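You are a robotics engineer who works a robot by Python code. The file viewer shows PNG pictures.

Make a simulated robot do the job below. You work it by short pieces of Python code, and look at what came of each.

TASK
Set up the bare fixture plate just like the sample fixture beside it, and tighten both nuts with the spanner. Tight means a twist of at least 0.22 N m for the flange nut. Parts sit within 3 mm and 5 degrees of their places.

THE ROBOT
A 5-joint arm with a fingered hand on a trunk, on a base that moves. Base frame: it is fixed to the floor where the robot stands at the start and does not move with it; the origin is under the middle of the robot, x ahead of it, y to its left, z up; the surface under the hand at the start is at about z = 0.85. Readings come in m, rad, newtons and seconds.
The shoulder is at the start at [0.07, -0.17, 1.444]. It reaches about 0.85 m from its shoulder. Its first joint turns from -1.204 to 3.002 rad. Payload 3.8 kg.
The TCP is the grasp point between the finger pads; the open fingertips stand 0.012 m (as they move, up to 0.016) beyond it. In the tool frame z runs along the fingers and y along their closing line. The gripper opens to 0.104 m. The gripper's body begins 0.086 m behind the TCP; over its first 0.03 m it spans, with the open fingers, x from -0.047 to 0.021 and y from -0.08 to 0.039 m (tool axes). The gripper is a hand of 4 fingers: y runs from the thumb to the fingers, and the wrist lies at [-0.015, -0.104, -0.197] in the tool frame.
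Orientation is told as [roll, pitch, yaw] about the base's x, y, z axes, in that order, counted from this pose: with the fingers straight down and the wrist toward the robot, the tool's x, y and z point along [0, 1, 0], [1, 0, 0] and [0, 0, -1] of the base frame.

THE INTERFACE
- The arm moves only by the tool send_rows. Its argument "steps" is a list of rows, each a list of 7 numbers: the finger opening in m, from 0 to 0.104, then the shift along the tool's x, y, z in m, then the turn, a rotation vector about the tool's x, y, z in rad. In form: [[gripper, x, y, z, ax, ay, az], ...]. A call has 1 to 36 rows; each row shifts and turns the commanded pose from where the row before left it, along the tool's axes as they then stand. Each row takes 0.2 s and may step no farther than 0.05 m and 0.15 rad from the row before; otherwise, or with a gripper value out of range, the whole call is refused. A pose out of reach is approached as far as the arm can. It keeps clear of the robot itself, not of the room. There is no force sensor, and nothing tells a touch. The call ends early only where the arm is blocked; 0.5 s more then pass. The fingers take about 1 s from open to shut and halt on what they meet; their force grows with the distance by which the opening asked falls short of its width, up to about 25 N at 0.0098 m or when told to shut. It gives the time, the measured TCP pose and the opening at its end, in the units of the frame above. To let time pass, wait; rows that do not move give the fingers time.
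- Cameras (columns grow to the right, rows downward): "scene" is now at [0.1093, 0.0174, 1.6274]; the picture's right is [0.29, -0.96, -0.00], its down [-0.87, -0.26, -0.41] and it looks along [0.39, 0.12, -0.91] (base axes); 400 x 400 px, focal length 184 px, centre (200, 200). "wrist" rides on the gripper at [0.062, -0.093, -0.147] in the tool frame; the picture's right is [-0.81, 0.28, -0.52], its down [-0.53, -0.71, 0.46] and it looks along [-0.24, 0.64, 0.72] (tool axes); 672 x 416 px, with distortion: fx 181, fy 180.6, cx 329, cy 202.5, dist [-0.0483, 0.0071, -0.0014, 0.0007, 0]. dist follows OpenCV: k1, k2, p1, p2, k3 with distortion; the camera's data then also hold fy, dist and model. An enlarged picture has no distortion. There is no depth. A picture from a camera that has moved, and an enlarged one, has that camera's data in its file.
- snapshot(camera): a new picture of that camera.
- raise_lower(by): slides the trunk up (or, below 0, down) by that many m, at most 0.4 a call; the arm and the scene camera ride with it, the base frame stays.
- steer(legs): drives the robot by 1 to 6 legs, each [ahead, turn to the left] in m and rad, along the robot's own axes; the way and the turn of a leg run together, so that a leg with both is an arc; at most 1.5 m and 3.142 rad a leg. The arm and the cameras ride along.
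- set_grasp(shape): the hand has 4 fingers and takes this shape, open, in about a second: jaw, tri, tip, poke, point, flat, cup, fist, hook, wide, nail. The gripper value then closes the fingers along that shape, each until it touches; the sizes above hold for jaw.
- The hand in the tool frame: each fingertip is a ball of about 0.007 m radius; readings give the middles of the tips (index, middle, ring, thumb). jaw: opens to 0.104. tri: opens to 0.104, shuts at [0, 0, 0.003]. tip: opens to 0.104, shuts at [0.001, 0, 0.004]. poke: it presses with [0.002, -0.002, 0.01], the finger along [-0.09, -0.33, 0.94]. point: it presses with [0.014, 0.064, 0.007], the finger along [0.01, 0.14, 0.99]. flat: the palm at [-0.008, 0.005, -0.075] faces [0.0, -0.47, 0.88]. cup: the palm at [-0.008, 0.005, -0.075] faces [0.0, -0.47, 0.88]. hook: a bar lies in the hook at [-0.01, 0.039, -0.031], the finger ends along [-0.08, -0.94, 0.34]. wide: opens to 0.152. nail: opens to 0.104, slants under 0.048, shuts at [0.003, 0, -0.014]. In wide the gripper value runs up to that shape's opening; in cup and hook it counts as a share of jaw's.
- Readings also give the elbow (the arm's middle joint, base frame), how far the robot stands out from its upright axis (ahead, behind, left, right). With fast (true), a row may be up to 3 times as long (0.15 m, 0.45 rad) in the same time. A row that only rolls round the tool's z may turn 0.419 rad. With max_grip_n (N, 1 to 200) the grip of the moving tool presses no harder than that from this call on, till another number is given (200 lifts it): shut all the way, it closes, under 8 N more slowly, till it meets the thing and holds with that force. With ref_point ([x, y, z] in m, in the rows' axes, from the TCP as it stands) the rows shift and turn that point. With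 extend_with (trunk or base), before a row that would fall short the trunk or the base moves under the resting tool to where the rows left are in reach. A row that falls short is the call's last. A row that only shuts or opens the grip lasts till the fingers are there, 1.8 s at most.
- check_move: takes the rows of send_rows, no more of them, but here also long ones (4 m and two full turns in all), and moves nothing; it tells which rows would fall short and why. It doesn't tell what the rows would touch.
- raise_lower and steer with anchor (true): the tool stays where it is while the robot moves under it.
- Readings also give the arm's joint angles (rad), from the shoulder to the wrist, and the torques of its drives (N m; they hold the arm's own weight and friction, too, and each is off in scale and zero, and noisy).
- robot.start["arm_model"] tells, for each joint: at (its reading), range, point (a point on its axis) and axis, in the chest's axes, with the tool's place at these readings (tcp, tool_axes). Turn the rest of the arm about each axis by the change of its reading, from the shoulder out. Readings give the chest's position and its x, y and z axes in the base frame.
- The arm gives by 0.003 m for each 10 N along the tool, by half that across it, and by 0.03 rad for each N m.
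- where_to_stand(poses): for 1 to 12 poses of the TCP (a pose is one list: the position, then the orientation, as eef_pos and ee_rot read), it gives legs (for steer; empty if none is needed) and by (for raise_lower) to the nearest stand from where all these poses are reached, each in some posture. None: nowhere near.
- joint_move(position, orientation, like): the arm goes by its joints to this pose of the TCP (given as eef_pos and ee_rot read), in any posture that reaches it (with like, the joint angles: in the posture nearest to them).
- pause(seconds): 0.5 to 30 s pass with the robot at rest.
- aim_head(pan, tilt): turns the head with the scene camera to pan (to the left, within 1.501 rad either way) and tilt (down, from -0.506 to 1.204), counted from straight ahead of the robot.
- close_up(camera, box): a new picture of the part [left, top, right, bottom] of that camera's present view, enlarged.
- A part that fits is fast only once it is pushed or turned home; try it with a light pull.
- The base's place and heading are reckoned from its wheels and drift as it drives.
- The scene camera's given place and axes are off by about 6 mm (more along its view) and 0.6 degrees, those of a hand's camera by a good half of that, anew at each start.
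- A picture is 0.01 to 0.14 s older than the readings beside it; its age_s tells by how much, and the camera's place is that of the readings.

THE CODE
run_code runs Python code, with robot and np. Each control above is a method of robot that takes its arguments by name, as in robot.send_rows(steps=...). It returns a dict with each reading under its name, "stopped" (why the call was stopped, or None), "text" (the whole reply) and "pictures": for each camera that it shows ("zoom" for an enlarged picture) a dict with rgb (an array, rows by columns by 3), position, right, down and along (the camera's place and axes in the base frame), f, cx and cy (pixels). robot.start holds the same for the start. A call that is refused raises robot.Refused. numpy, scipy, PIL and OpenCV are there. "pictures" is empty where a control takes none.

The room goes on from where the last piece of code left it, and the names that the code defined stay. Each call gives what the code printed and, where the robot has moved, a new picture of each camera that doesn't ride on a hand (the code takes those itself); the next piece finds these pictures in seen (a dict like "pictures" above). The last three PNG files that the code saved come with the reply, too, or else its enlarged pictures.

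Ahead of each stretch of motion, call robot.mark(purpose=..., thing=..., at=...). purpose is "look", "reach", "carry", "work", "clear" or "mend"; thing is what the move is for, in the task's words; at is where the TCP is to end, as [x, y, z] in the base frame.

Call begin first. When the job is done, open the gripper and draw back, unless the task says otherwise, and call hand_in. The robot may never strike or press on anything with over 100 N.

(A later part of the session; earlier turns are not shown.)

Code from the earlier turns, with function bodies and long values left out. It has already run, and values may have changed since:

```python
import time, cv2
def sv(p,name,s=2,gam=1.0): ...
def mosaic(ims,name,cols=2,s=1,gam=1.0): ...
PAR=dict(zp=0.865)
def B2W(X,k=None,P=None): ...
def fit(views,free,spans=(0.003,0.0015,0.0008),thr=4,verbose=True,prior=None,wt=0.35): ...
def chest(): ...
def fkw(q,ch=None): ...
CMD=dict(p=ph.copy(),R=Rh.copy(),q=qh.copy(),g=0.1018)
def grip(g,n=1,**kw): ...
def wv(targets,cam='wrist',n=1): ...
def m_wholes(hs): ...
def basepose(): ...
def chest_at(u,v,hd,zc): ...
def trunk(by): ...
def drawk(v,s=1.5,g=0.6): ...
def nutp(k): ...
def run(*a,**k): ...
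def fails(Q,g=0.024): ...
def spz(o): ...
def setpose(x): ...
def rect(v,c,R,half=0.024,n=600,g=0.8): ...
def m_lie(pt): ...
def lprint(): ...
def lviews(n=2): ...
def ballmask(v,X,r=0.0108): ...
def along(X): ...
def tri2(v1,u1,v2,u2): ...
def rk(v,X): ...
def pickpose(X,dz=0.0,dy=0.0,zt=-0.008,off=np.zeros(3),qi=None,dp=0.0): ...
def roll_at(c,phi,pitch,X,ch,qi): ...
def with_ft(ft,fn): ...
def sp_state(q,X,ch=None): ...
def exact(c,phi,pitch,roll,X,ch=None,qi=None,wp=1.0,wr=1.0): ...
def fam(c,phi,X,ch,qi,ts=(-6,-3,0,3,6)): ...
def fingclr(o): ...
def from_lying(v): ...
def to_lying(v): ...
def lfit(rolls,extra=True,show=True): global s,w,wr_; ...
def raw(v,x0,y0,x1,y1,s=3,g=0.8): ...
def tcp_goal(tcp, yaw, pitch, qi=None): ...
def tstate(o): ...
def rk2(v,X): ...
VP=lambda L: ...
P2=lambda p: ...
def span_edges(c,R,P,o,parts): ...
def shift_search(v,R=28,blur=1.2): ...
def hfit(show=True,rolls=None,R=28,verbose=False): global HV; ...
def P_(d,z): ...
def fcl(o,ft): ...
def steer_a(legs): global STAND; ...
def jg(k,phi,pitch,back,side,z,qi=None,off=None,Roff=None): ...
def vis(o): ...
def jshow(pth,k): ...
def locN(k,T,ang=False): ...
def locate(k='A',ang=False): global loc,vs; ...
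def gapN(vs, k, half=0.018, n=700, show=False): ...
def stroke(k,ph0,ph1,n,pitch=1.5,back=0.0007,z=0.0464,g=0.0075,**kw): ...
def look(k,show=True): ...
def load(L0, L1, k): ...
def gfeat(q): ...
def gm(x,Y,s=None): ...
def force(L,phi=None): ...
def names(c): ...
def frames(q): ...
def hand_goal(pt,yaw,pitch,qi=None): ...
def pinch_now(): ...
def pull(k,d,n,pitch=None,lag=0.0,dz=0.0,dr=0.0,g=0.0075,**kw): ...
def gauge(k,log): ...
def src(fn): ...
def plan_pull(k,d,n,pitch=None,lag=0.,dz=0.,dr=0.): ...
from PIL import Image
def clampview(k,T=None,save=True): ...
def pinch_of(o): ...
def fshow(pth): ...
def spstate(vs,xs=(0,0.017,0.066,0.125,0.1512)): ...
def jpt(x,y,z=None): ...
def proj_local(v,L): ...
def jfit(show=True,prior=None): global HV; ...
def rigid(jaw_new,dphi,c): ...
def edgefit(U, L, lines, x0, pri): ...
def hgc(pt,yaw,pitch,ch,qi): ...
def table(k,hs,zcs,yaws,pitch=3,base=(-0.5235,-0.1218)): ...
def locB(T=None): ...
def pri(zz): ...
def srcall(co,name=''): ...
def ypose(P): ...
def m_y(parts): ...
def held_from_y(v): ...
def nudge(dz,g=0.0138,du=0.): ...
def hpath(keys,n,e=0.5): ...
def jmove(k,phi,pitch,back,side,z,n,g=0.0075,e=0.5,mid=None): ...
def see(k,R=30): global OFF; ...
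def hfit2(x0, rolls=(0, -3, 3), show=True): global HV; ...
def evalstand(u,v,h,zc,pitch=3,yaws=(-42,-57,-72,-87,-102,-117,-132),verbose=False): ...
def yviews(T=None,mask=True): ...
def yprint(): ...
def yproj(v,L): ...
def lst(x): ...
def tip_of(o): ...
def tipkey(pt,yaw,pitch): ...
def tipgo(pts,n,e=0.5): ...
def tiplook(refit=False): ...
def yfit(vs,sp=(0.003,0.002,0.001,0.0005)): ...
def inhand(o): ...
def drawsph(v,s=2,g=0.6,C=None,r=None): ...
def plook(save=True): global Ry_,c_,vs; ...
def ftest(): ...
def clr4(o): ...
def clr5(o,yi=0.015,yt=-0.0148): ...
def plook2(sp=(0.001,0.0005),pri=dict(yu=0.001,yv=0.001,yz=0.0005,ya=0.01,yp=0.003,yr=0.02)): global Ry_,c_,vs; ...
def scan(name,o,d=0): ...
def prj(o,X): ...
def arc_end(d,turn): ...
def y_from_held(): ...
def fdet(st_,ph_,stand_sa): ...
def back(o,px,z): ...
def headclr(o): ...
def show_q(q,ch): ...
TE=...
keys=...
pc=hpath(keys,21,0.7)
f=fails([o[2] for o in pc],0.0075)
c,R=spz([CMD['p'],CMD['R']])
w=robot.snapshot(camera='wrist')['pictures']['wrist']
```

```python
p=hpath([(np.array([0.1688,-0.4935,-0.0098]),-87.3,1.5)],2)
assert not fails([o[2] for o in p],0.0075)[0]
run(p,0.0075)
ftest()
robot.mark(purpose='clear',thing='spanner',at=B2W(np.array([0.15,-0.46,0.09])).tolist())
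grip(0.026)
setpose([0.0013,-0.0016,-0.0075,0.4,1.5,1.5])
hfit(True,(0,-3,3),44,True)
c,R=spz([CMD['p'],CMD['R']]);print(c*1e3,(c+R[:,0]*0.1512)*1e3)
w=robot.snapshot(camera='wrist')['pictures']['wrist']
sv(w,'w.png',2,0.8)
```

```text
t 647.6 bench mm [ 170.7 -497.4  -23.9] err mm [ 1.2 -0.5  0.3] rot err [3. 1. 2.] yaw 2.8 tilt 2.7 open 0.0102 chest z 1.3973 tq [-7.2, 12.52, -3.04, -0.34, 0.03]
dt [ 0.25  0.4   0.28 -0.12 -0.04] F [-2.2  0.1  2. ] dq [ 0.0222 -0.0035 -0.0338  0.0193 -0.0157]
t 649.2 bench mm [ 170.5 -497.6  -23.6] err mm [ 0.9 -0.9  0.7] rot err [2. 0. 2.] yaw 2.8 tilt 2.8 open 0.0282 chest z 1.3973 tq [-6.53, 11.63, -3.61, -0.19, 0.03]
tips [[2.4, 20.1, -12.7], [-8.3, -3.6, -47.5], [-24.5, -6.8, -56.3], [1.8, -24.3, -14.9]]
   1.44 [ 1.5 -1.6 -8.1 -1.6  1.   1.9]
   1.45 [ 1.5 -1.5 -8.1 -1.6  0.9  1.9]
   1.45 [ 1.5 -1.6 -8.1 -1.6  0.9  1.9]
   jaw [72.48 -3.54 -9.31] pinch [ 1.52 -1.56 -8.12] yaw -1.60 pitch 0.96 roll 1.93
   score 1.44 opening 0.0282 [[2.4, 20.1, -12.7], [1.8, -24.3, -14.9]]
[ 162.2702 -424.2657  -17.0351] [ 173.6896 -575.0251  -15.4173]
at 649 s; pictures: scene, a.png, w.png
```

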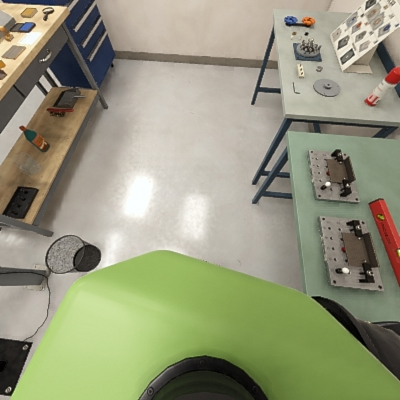

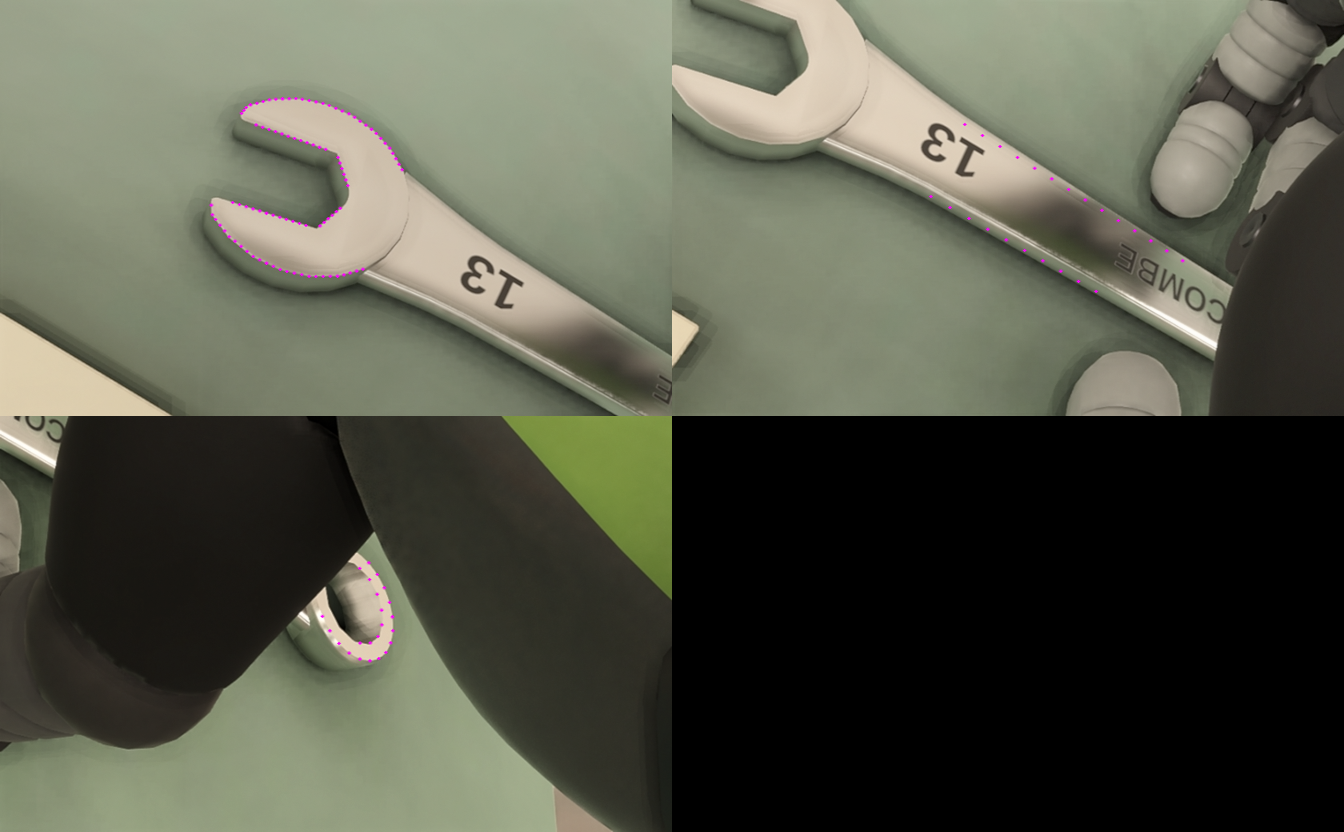

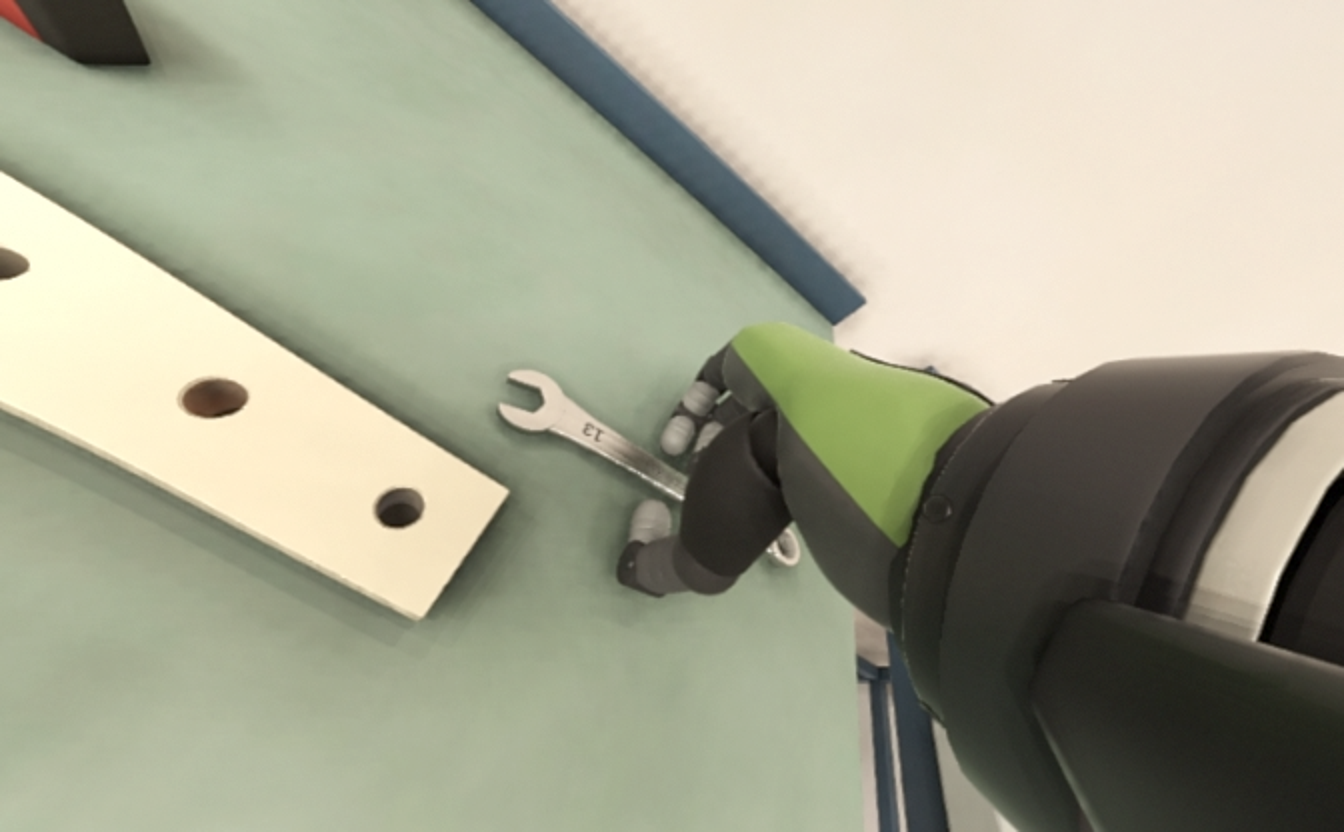

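```python
for pt,yaw in (((0.13,-0.40,0.14),-62),((0.15,-0.42,0.14),-62),((0.12,-0.36,0.15),-50),((0.15,-0.40,0.15),-50)):
    c0,h0=basepose()
    q,r,c=hgc(np.array(pt),yaw,2,chest_at(c0[0],c0[1],h0,1.475),CMD['q']);print(pt,yaw,q.round(2),round(r,1),c)
for pt,yaw in (((0.10,-0.38,0.13),-75),((0.13,-0.42,0.13),-75)):
    q,r,c=hgc(np.array(pt),yaw,2,chest_at(c0[0],c0[1],h0,1.475),CMD['q']);print(pt,yaw,q.round(2),round(r,1),c)
trunk(0.078)
```

```text
(0.13, -0.4, 0.14) -62 [-1.41  1.34  0.94  0.43  2.22] -24.2 3.1390969438136706e-26
(0.15, -0.42, 0.14) -62 [-1.29  1.24  0.84  0.44  2.09] -18.0 9.10767615928345e-23
(0.12, -0.36, 0.15) -50 [-1.53  1.52  0.97  0.53  2.2 ] -33.0 7.368222781236687e-26
(0.15, -0.4, 0.15) -50 [-1.31  1.3   0.83  0.53  1.96] -20.7 3.5070734390056556e-26
(0.1, -0.38, 0.13) -75 [-1.53  1.44  1.07  0.37  2.56] -29.8 4.867319492809481e-24
(0.13, -0.42, 0.13) -75 [-1.39  1.28  0.97  0.31  2.37] -20.3 3.164744783994669e-26
t 650.6 bench mm [ 170.  -495.7   52.8] err mm [-0.5  1.5 -0.5] rot err [ 2. -1.  2.] yaw 2.8 tilt 2.7 open 0.0248 chest z 1.4737 tq [-7.5, 12.73, -3.25, -0.18, 0.12]
at 651 s; pictures: scene
```

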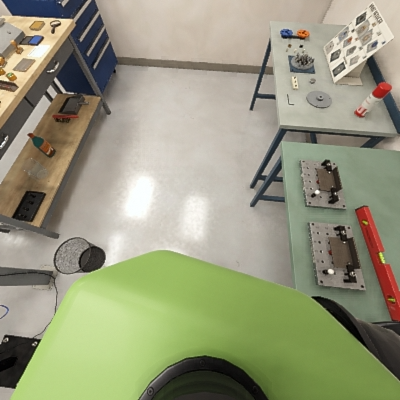

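```python
ss=wv([([0,0.34,0.015],0.135,['sholes']),([0,0.0,0.015],0.135,[m_wholes(['A1','A2','B1','C1','D1','E2']),'plate','pwork'])],'scene',2)
ims=[rect(ss[0],np.array([0,0.34,0.035]),np.eye(3),0.15,660,0.8),rect(ss[1],np.array([0,0,0.035]),np.eye(3),0.15,660,0.8)]
mosaic(ims,'m.png',2,1)
mosaic([ss[0].p,ss[1].p],'s.png',2,1.7,0.8)
ch=chest();print(CMD['q'])
for dq in ([0,0.2,0.2,0,0],[0.05,0.25,0.35,0,-0.1],[0.1,0.3,0.45,-0.1,-0.1],[0.2,0.3,0.6,-0.2,-0.15]):
    q=CMD['q']+np.array(dq);o=list(fkw(q,ch))[:2]+[q]
    print(dq,(pinch_of(o)*1e3).round(0),tstate(o)[1].round(0))
```

```text
[-0.7112  0.8845  0.3436  0.3039  1.9076]
[0, 0.2, 0.2, 0, 0] [ 241. -346.  128.] [-72.  -4.   7.]
[0.05, 0.25, 0.35, 0, -0.1] [ 232. -248.  136.] [-60.  -7.   8.]
[0.1, 0.3, 0.45, -0.1, -0.1] [ 243. -185.  160.] [-58.  -7.  12.]
[0.2, 0.3, 0.6, -0.2, -0.15] [ 222. -100.  174.] [-54. -11.  16.]
at 651 s; pictures: m.png, s.png
```

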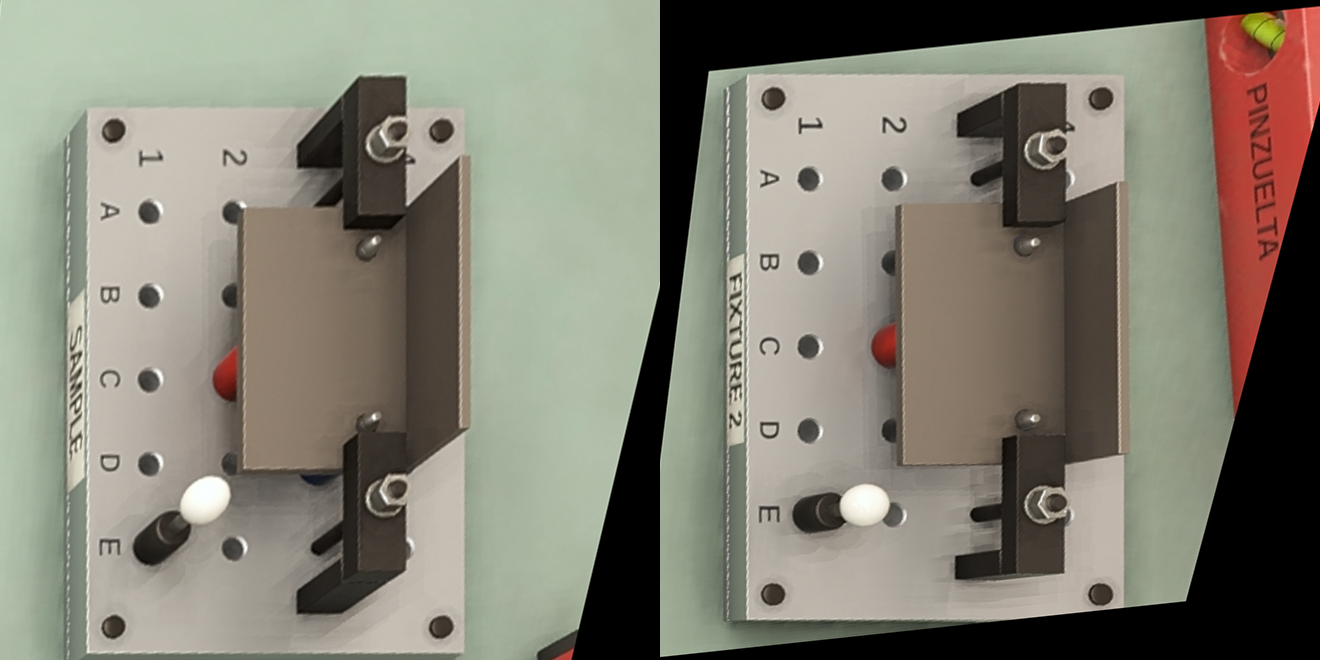

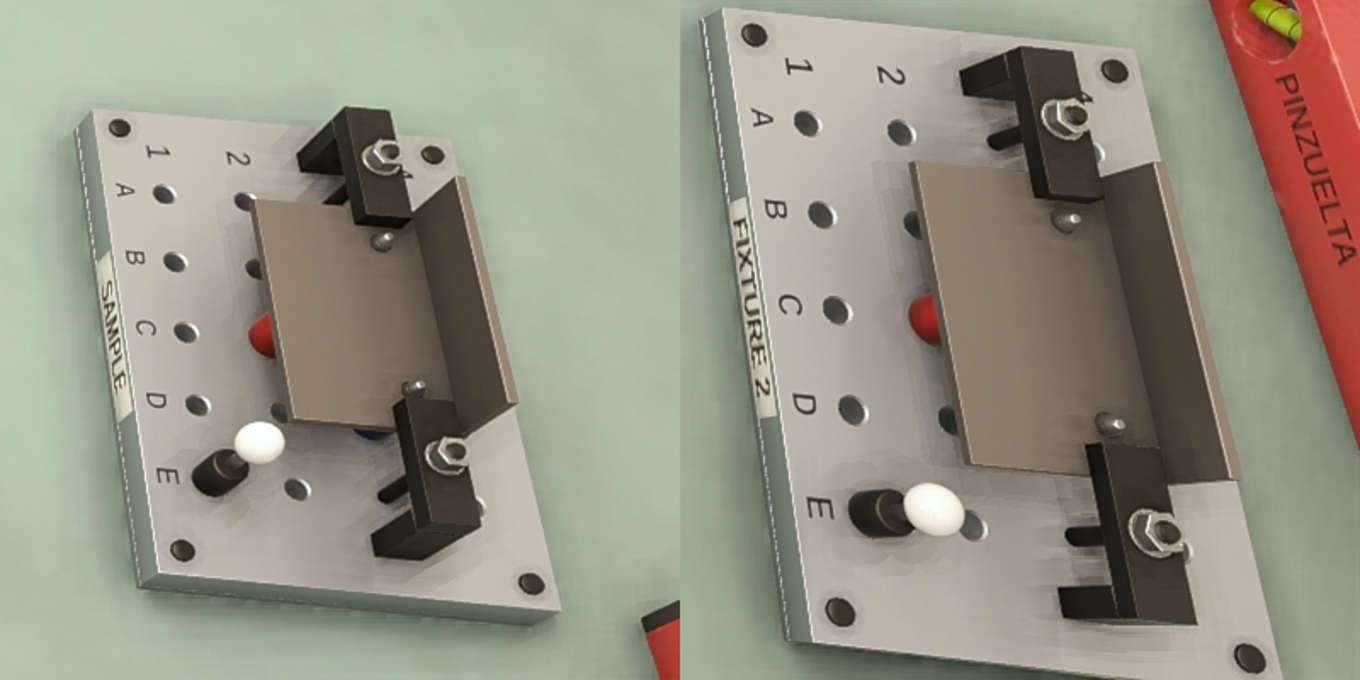

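```python
qa=CMD['q'].copy();qb=qa+np.array([-0.12,0.30,0.25,0.0,0.05])
t=np.linspace(0,1,9)[1:];t=0.4*t+0.6*(3*t*t-2*t**3)
p=[list(fkw(qa+(qb-qa)*x,ch))[:2]+[qa+(qb-qa)*x] for x in t]
for o in p: print((pinch_of(o)*1e3).round(0),tstate(o)[1].round(0))
f=fails([o[2] for o in p],0.104);print(f)
if not f[0]:
    robot.mark(purpose='clear',thing='the finished fixture and the spanner',at=list(map(float,p[-1][0])))
    run(p,0.104)
    w=robot.snapshot(camera='wrist')['pictures']['wrist']
    sv(w,'w.png',2,0.8)
```

```text
[ 180. -484.   76.] [-86.   1.   2.]
[ 194. -468.   88.] [-84.   1.   3.]
[ 211. -446.  103.] [-81.   1.   4.]
[ 227. -422.  119.] [-78.   1.   5.]
[ 240. -397.  134.] [-75.   0.   5.]
[ 250. -373.  147.] [-72.   0.   5.]
[ 256. -354.  157.] [-70.   0.   6.]
[ 260. -341.  164.] [-69.   0.   6.]
([], '')
t 653.0 bench mm [ 262.2 -343.2  150. ] err mm [-0.2  0.2  0.7] rot err [-5.  2. -1.] yaw 21.3 tilt 5.4 open 0.0962 chest z 1.4737 tq [-3.12, 11.98, -3.71, -0.22, 0.07]
at 654 s; pictures: scene, w.png
```

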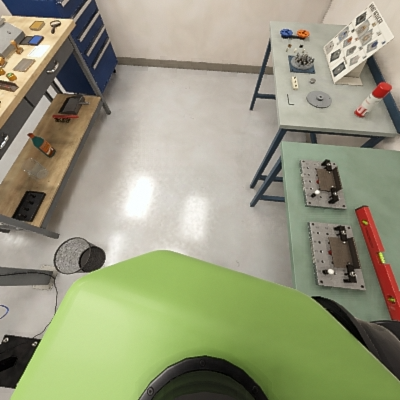

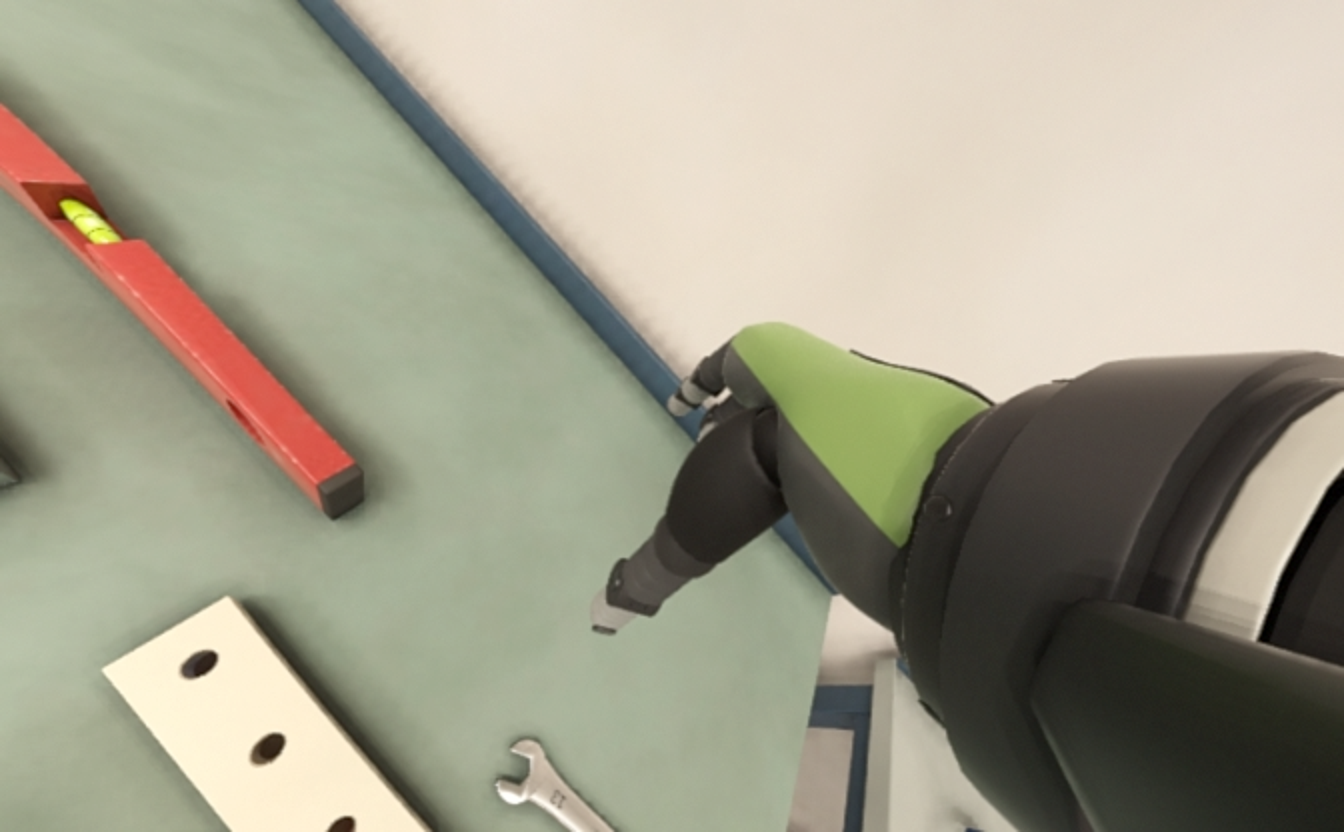

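```python
ss=wv([([0,0.0,0.015],0.135,[m_wholes(['A1','A2','B1','C1','D1','E2']),'plate','pwork']),(nutp('A')+[0,0,0.004],0.022,['nutA']),(nutp('E')+[0,0,0.004],0.022,['nutE']),([-0.06,-0.08,0.02],0.035,['plate']),([-0.06,0.26,0.02],0.035,['splate'])],'scene',3)
pz=ss[0].pose
loc={'n%s_%d'%(pz,j):0.003 for j in range(6)}
try:
    fit(ss[:1],loc,(0.003,0.002,0.001),prior={j:0 for j in loc},thr=2.5)
except Exception as e: print('fit',e)
mosaic([drawk(ss[1],1.3),drawk(ss[2],1.3),drawk(ss[3],1.3),drawk(ss[4],1.3)],'m.png',2,1)
# level ends from the start picture, drawn into the present picture
o0=robot.start['pictures']['scene']
o1=robot.snapshot(camera='scene')['pictures']['scene']
im=np.ascontiguousarray(cv2.resize(o1['rgb'],None,fx=2.5,fy=2.5,interpolation=cv2.INTER_CUBIC).astype(np.uint8))
for px in ((338,480),(461,467),(583,450)):
    X=back(o0,np.array(px)/2.5,0.03)+[0.008,0,0]; q=prj(o1,B2W(X))*2.5; print(X.round(3))
    cv2.circle(im,(int(q[0]),int(q[1])),4,(0,255,255),-1)
Image.fromarray(im[300:,600:]).resize((800,1400)).save('s.png')
```

```text
views [(438, 0.82)]

[0.154 0.215 0.03 ]
[ 0.166 -0.004  0.03 ]
[ 0.187 -0.228  0.03 ]
at 658 s; pictures: m.png, s.png
```

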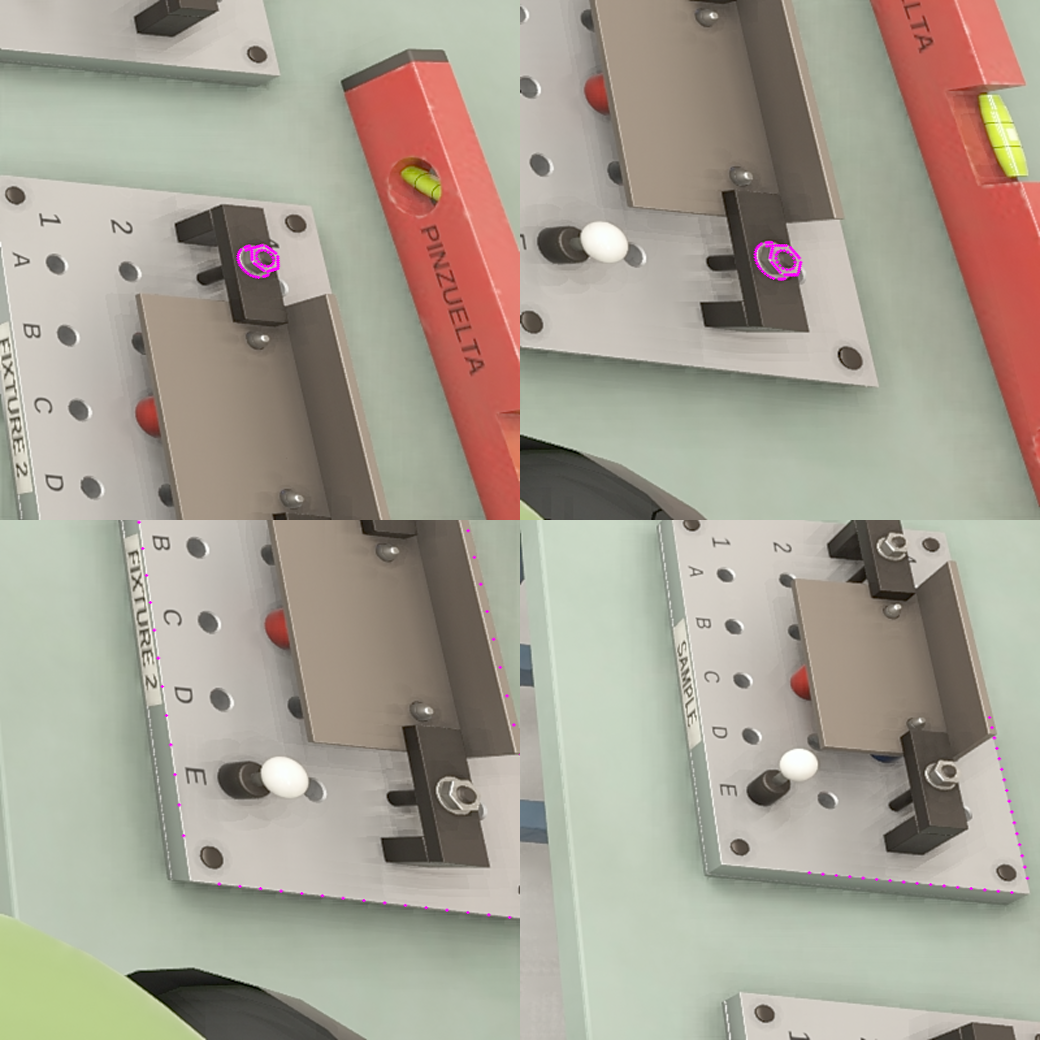

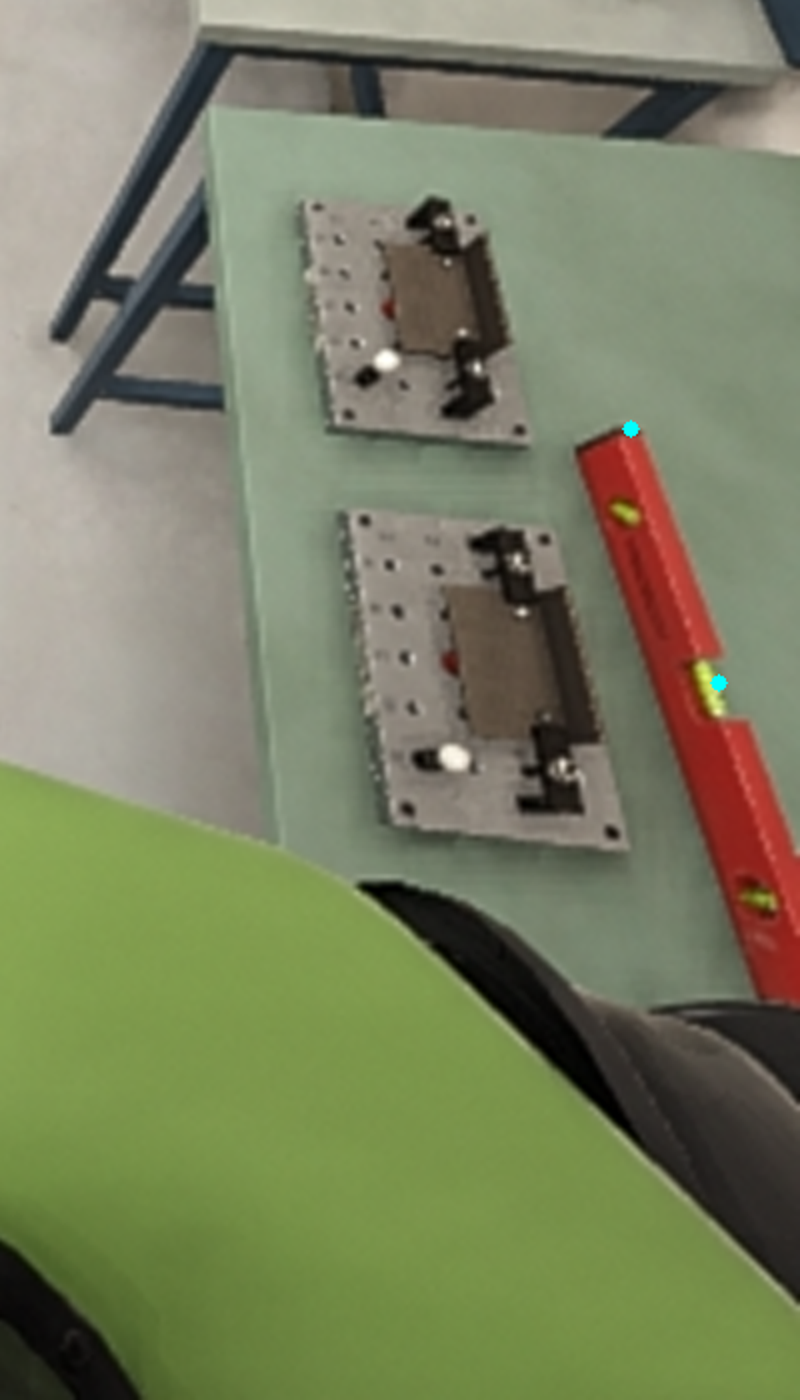

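Request:
hand_in()

```text
Handed in.
```

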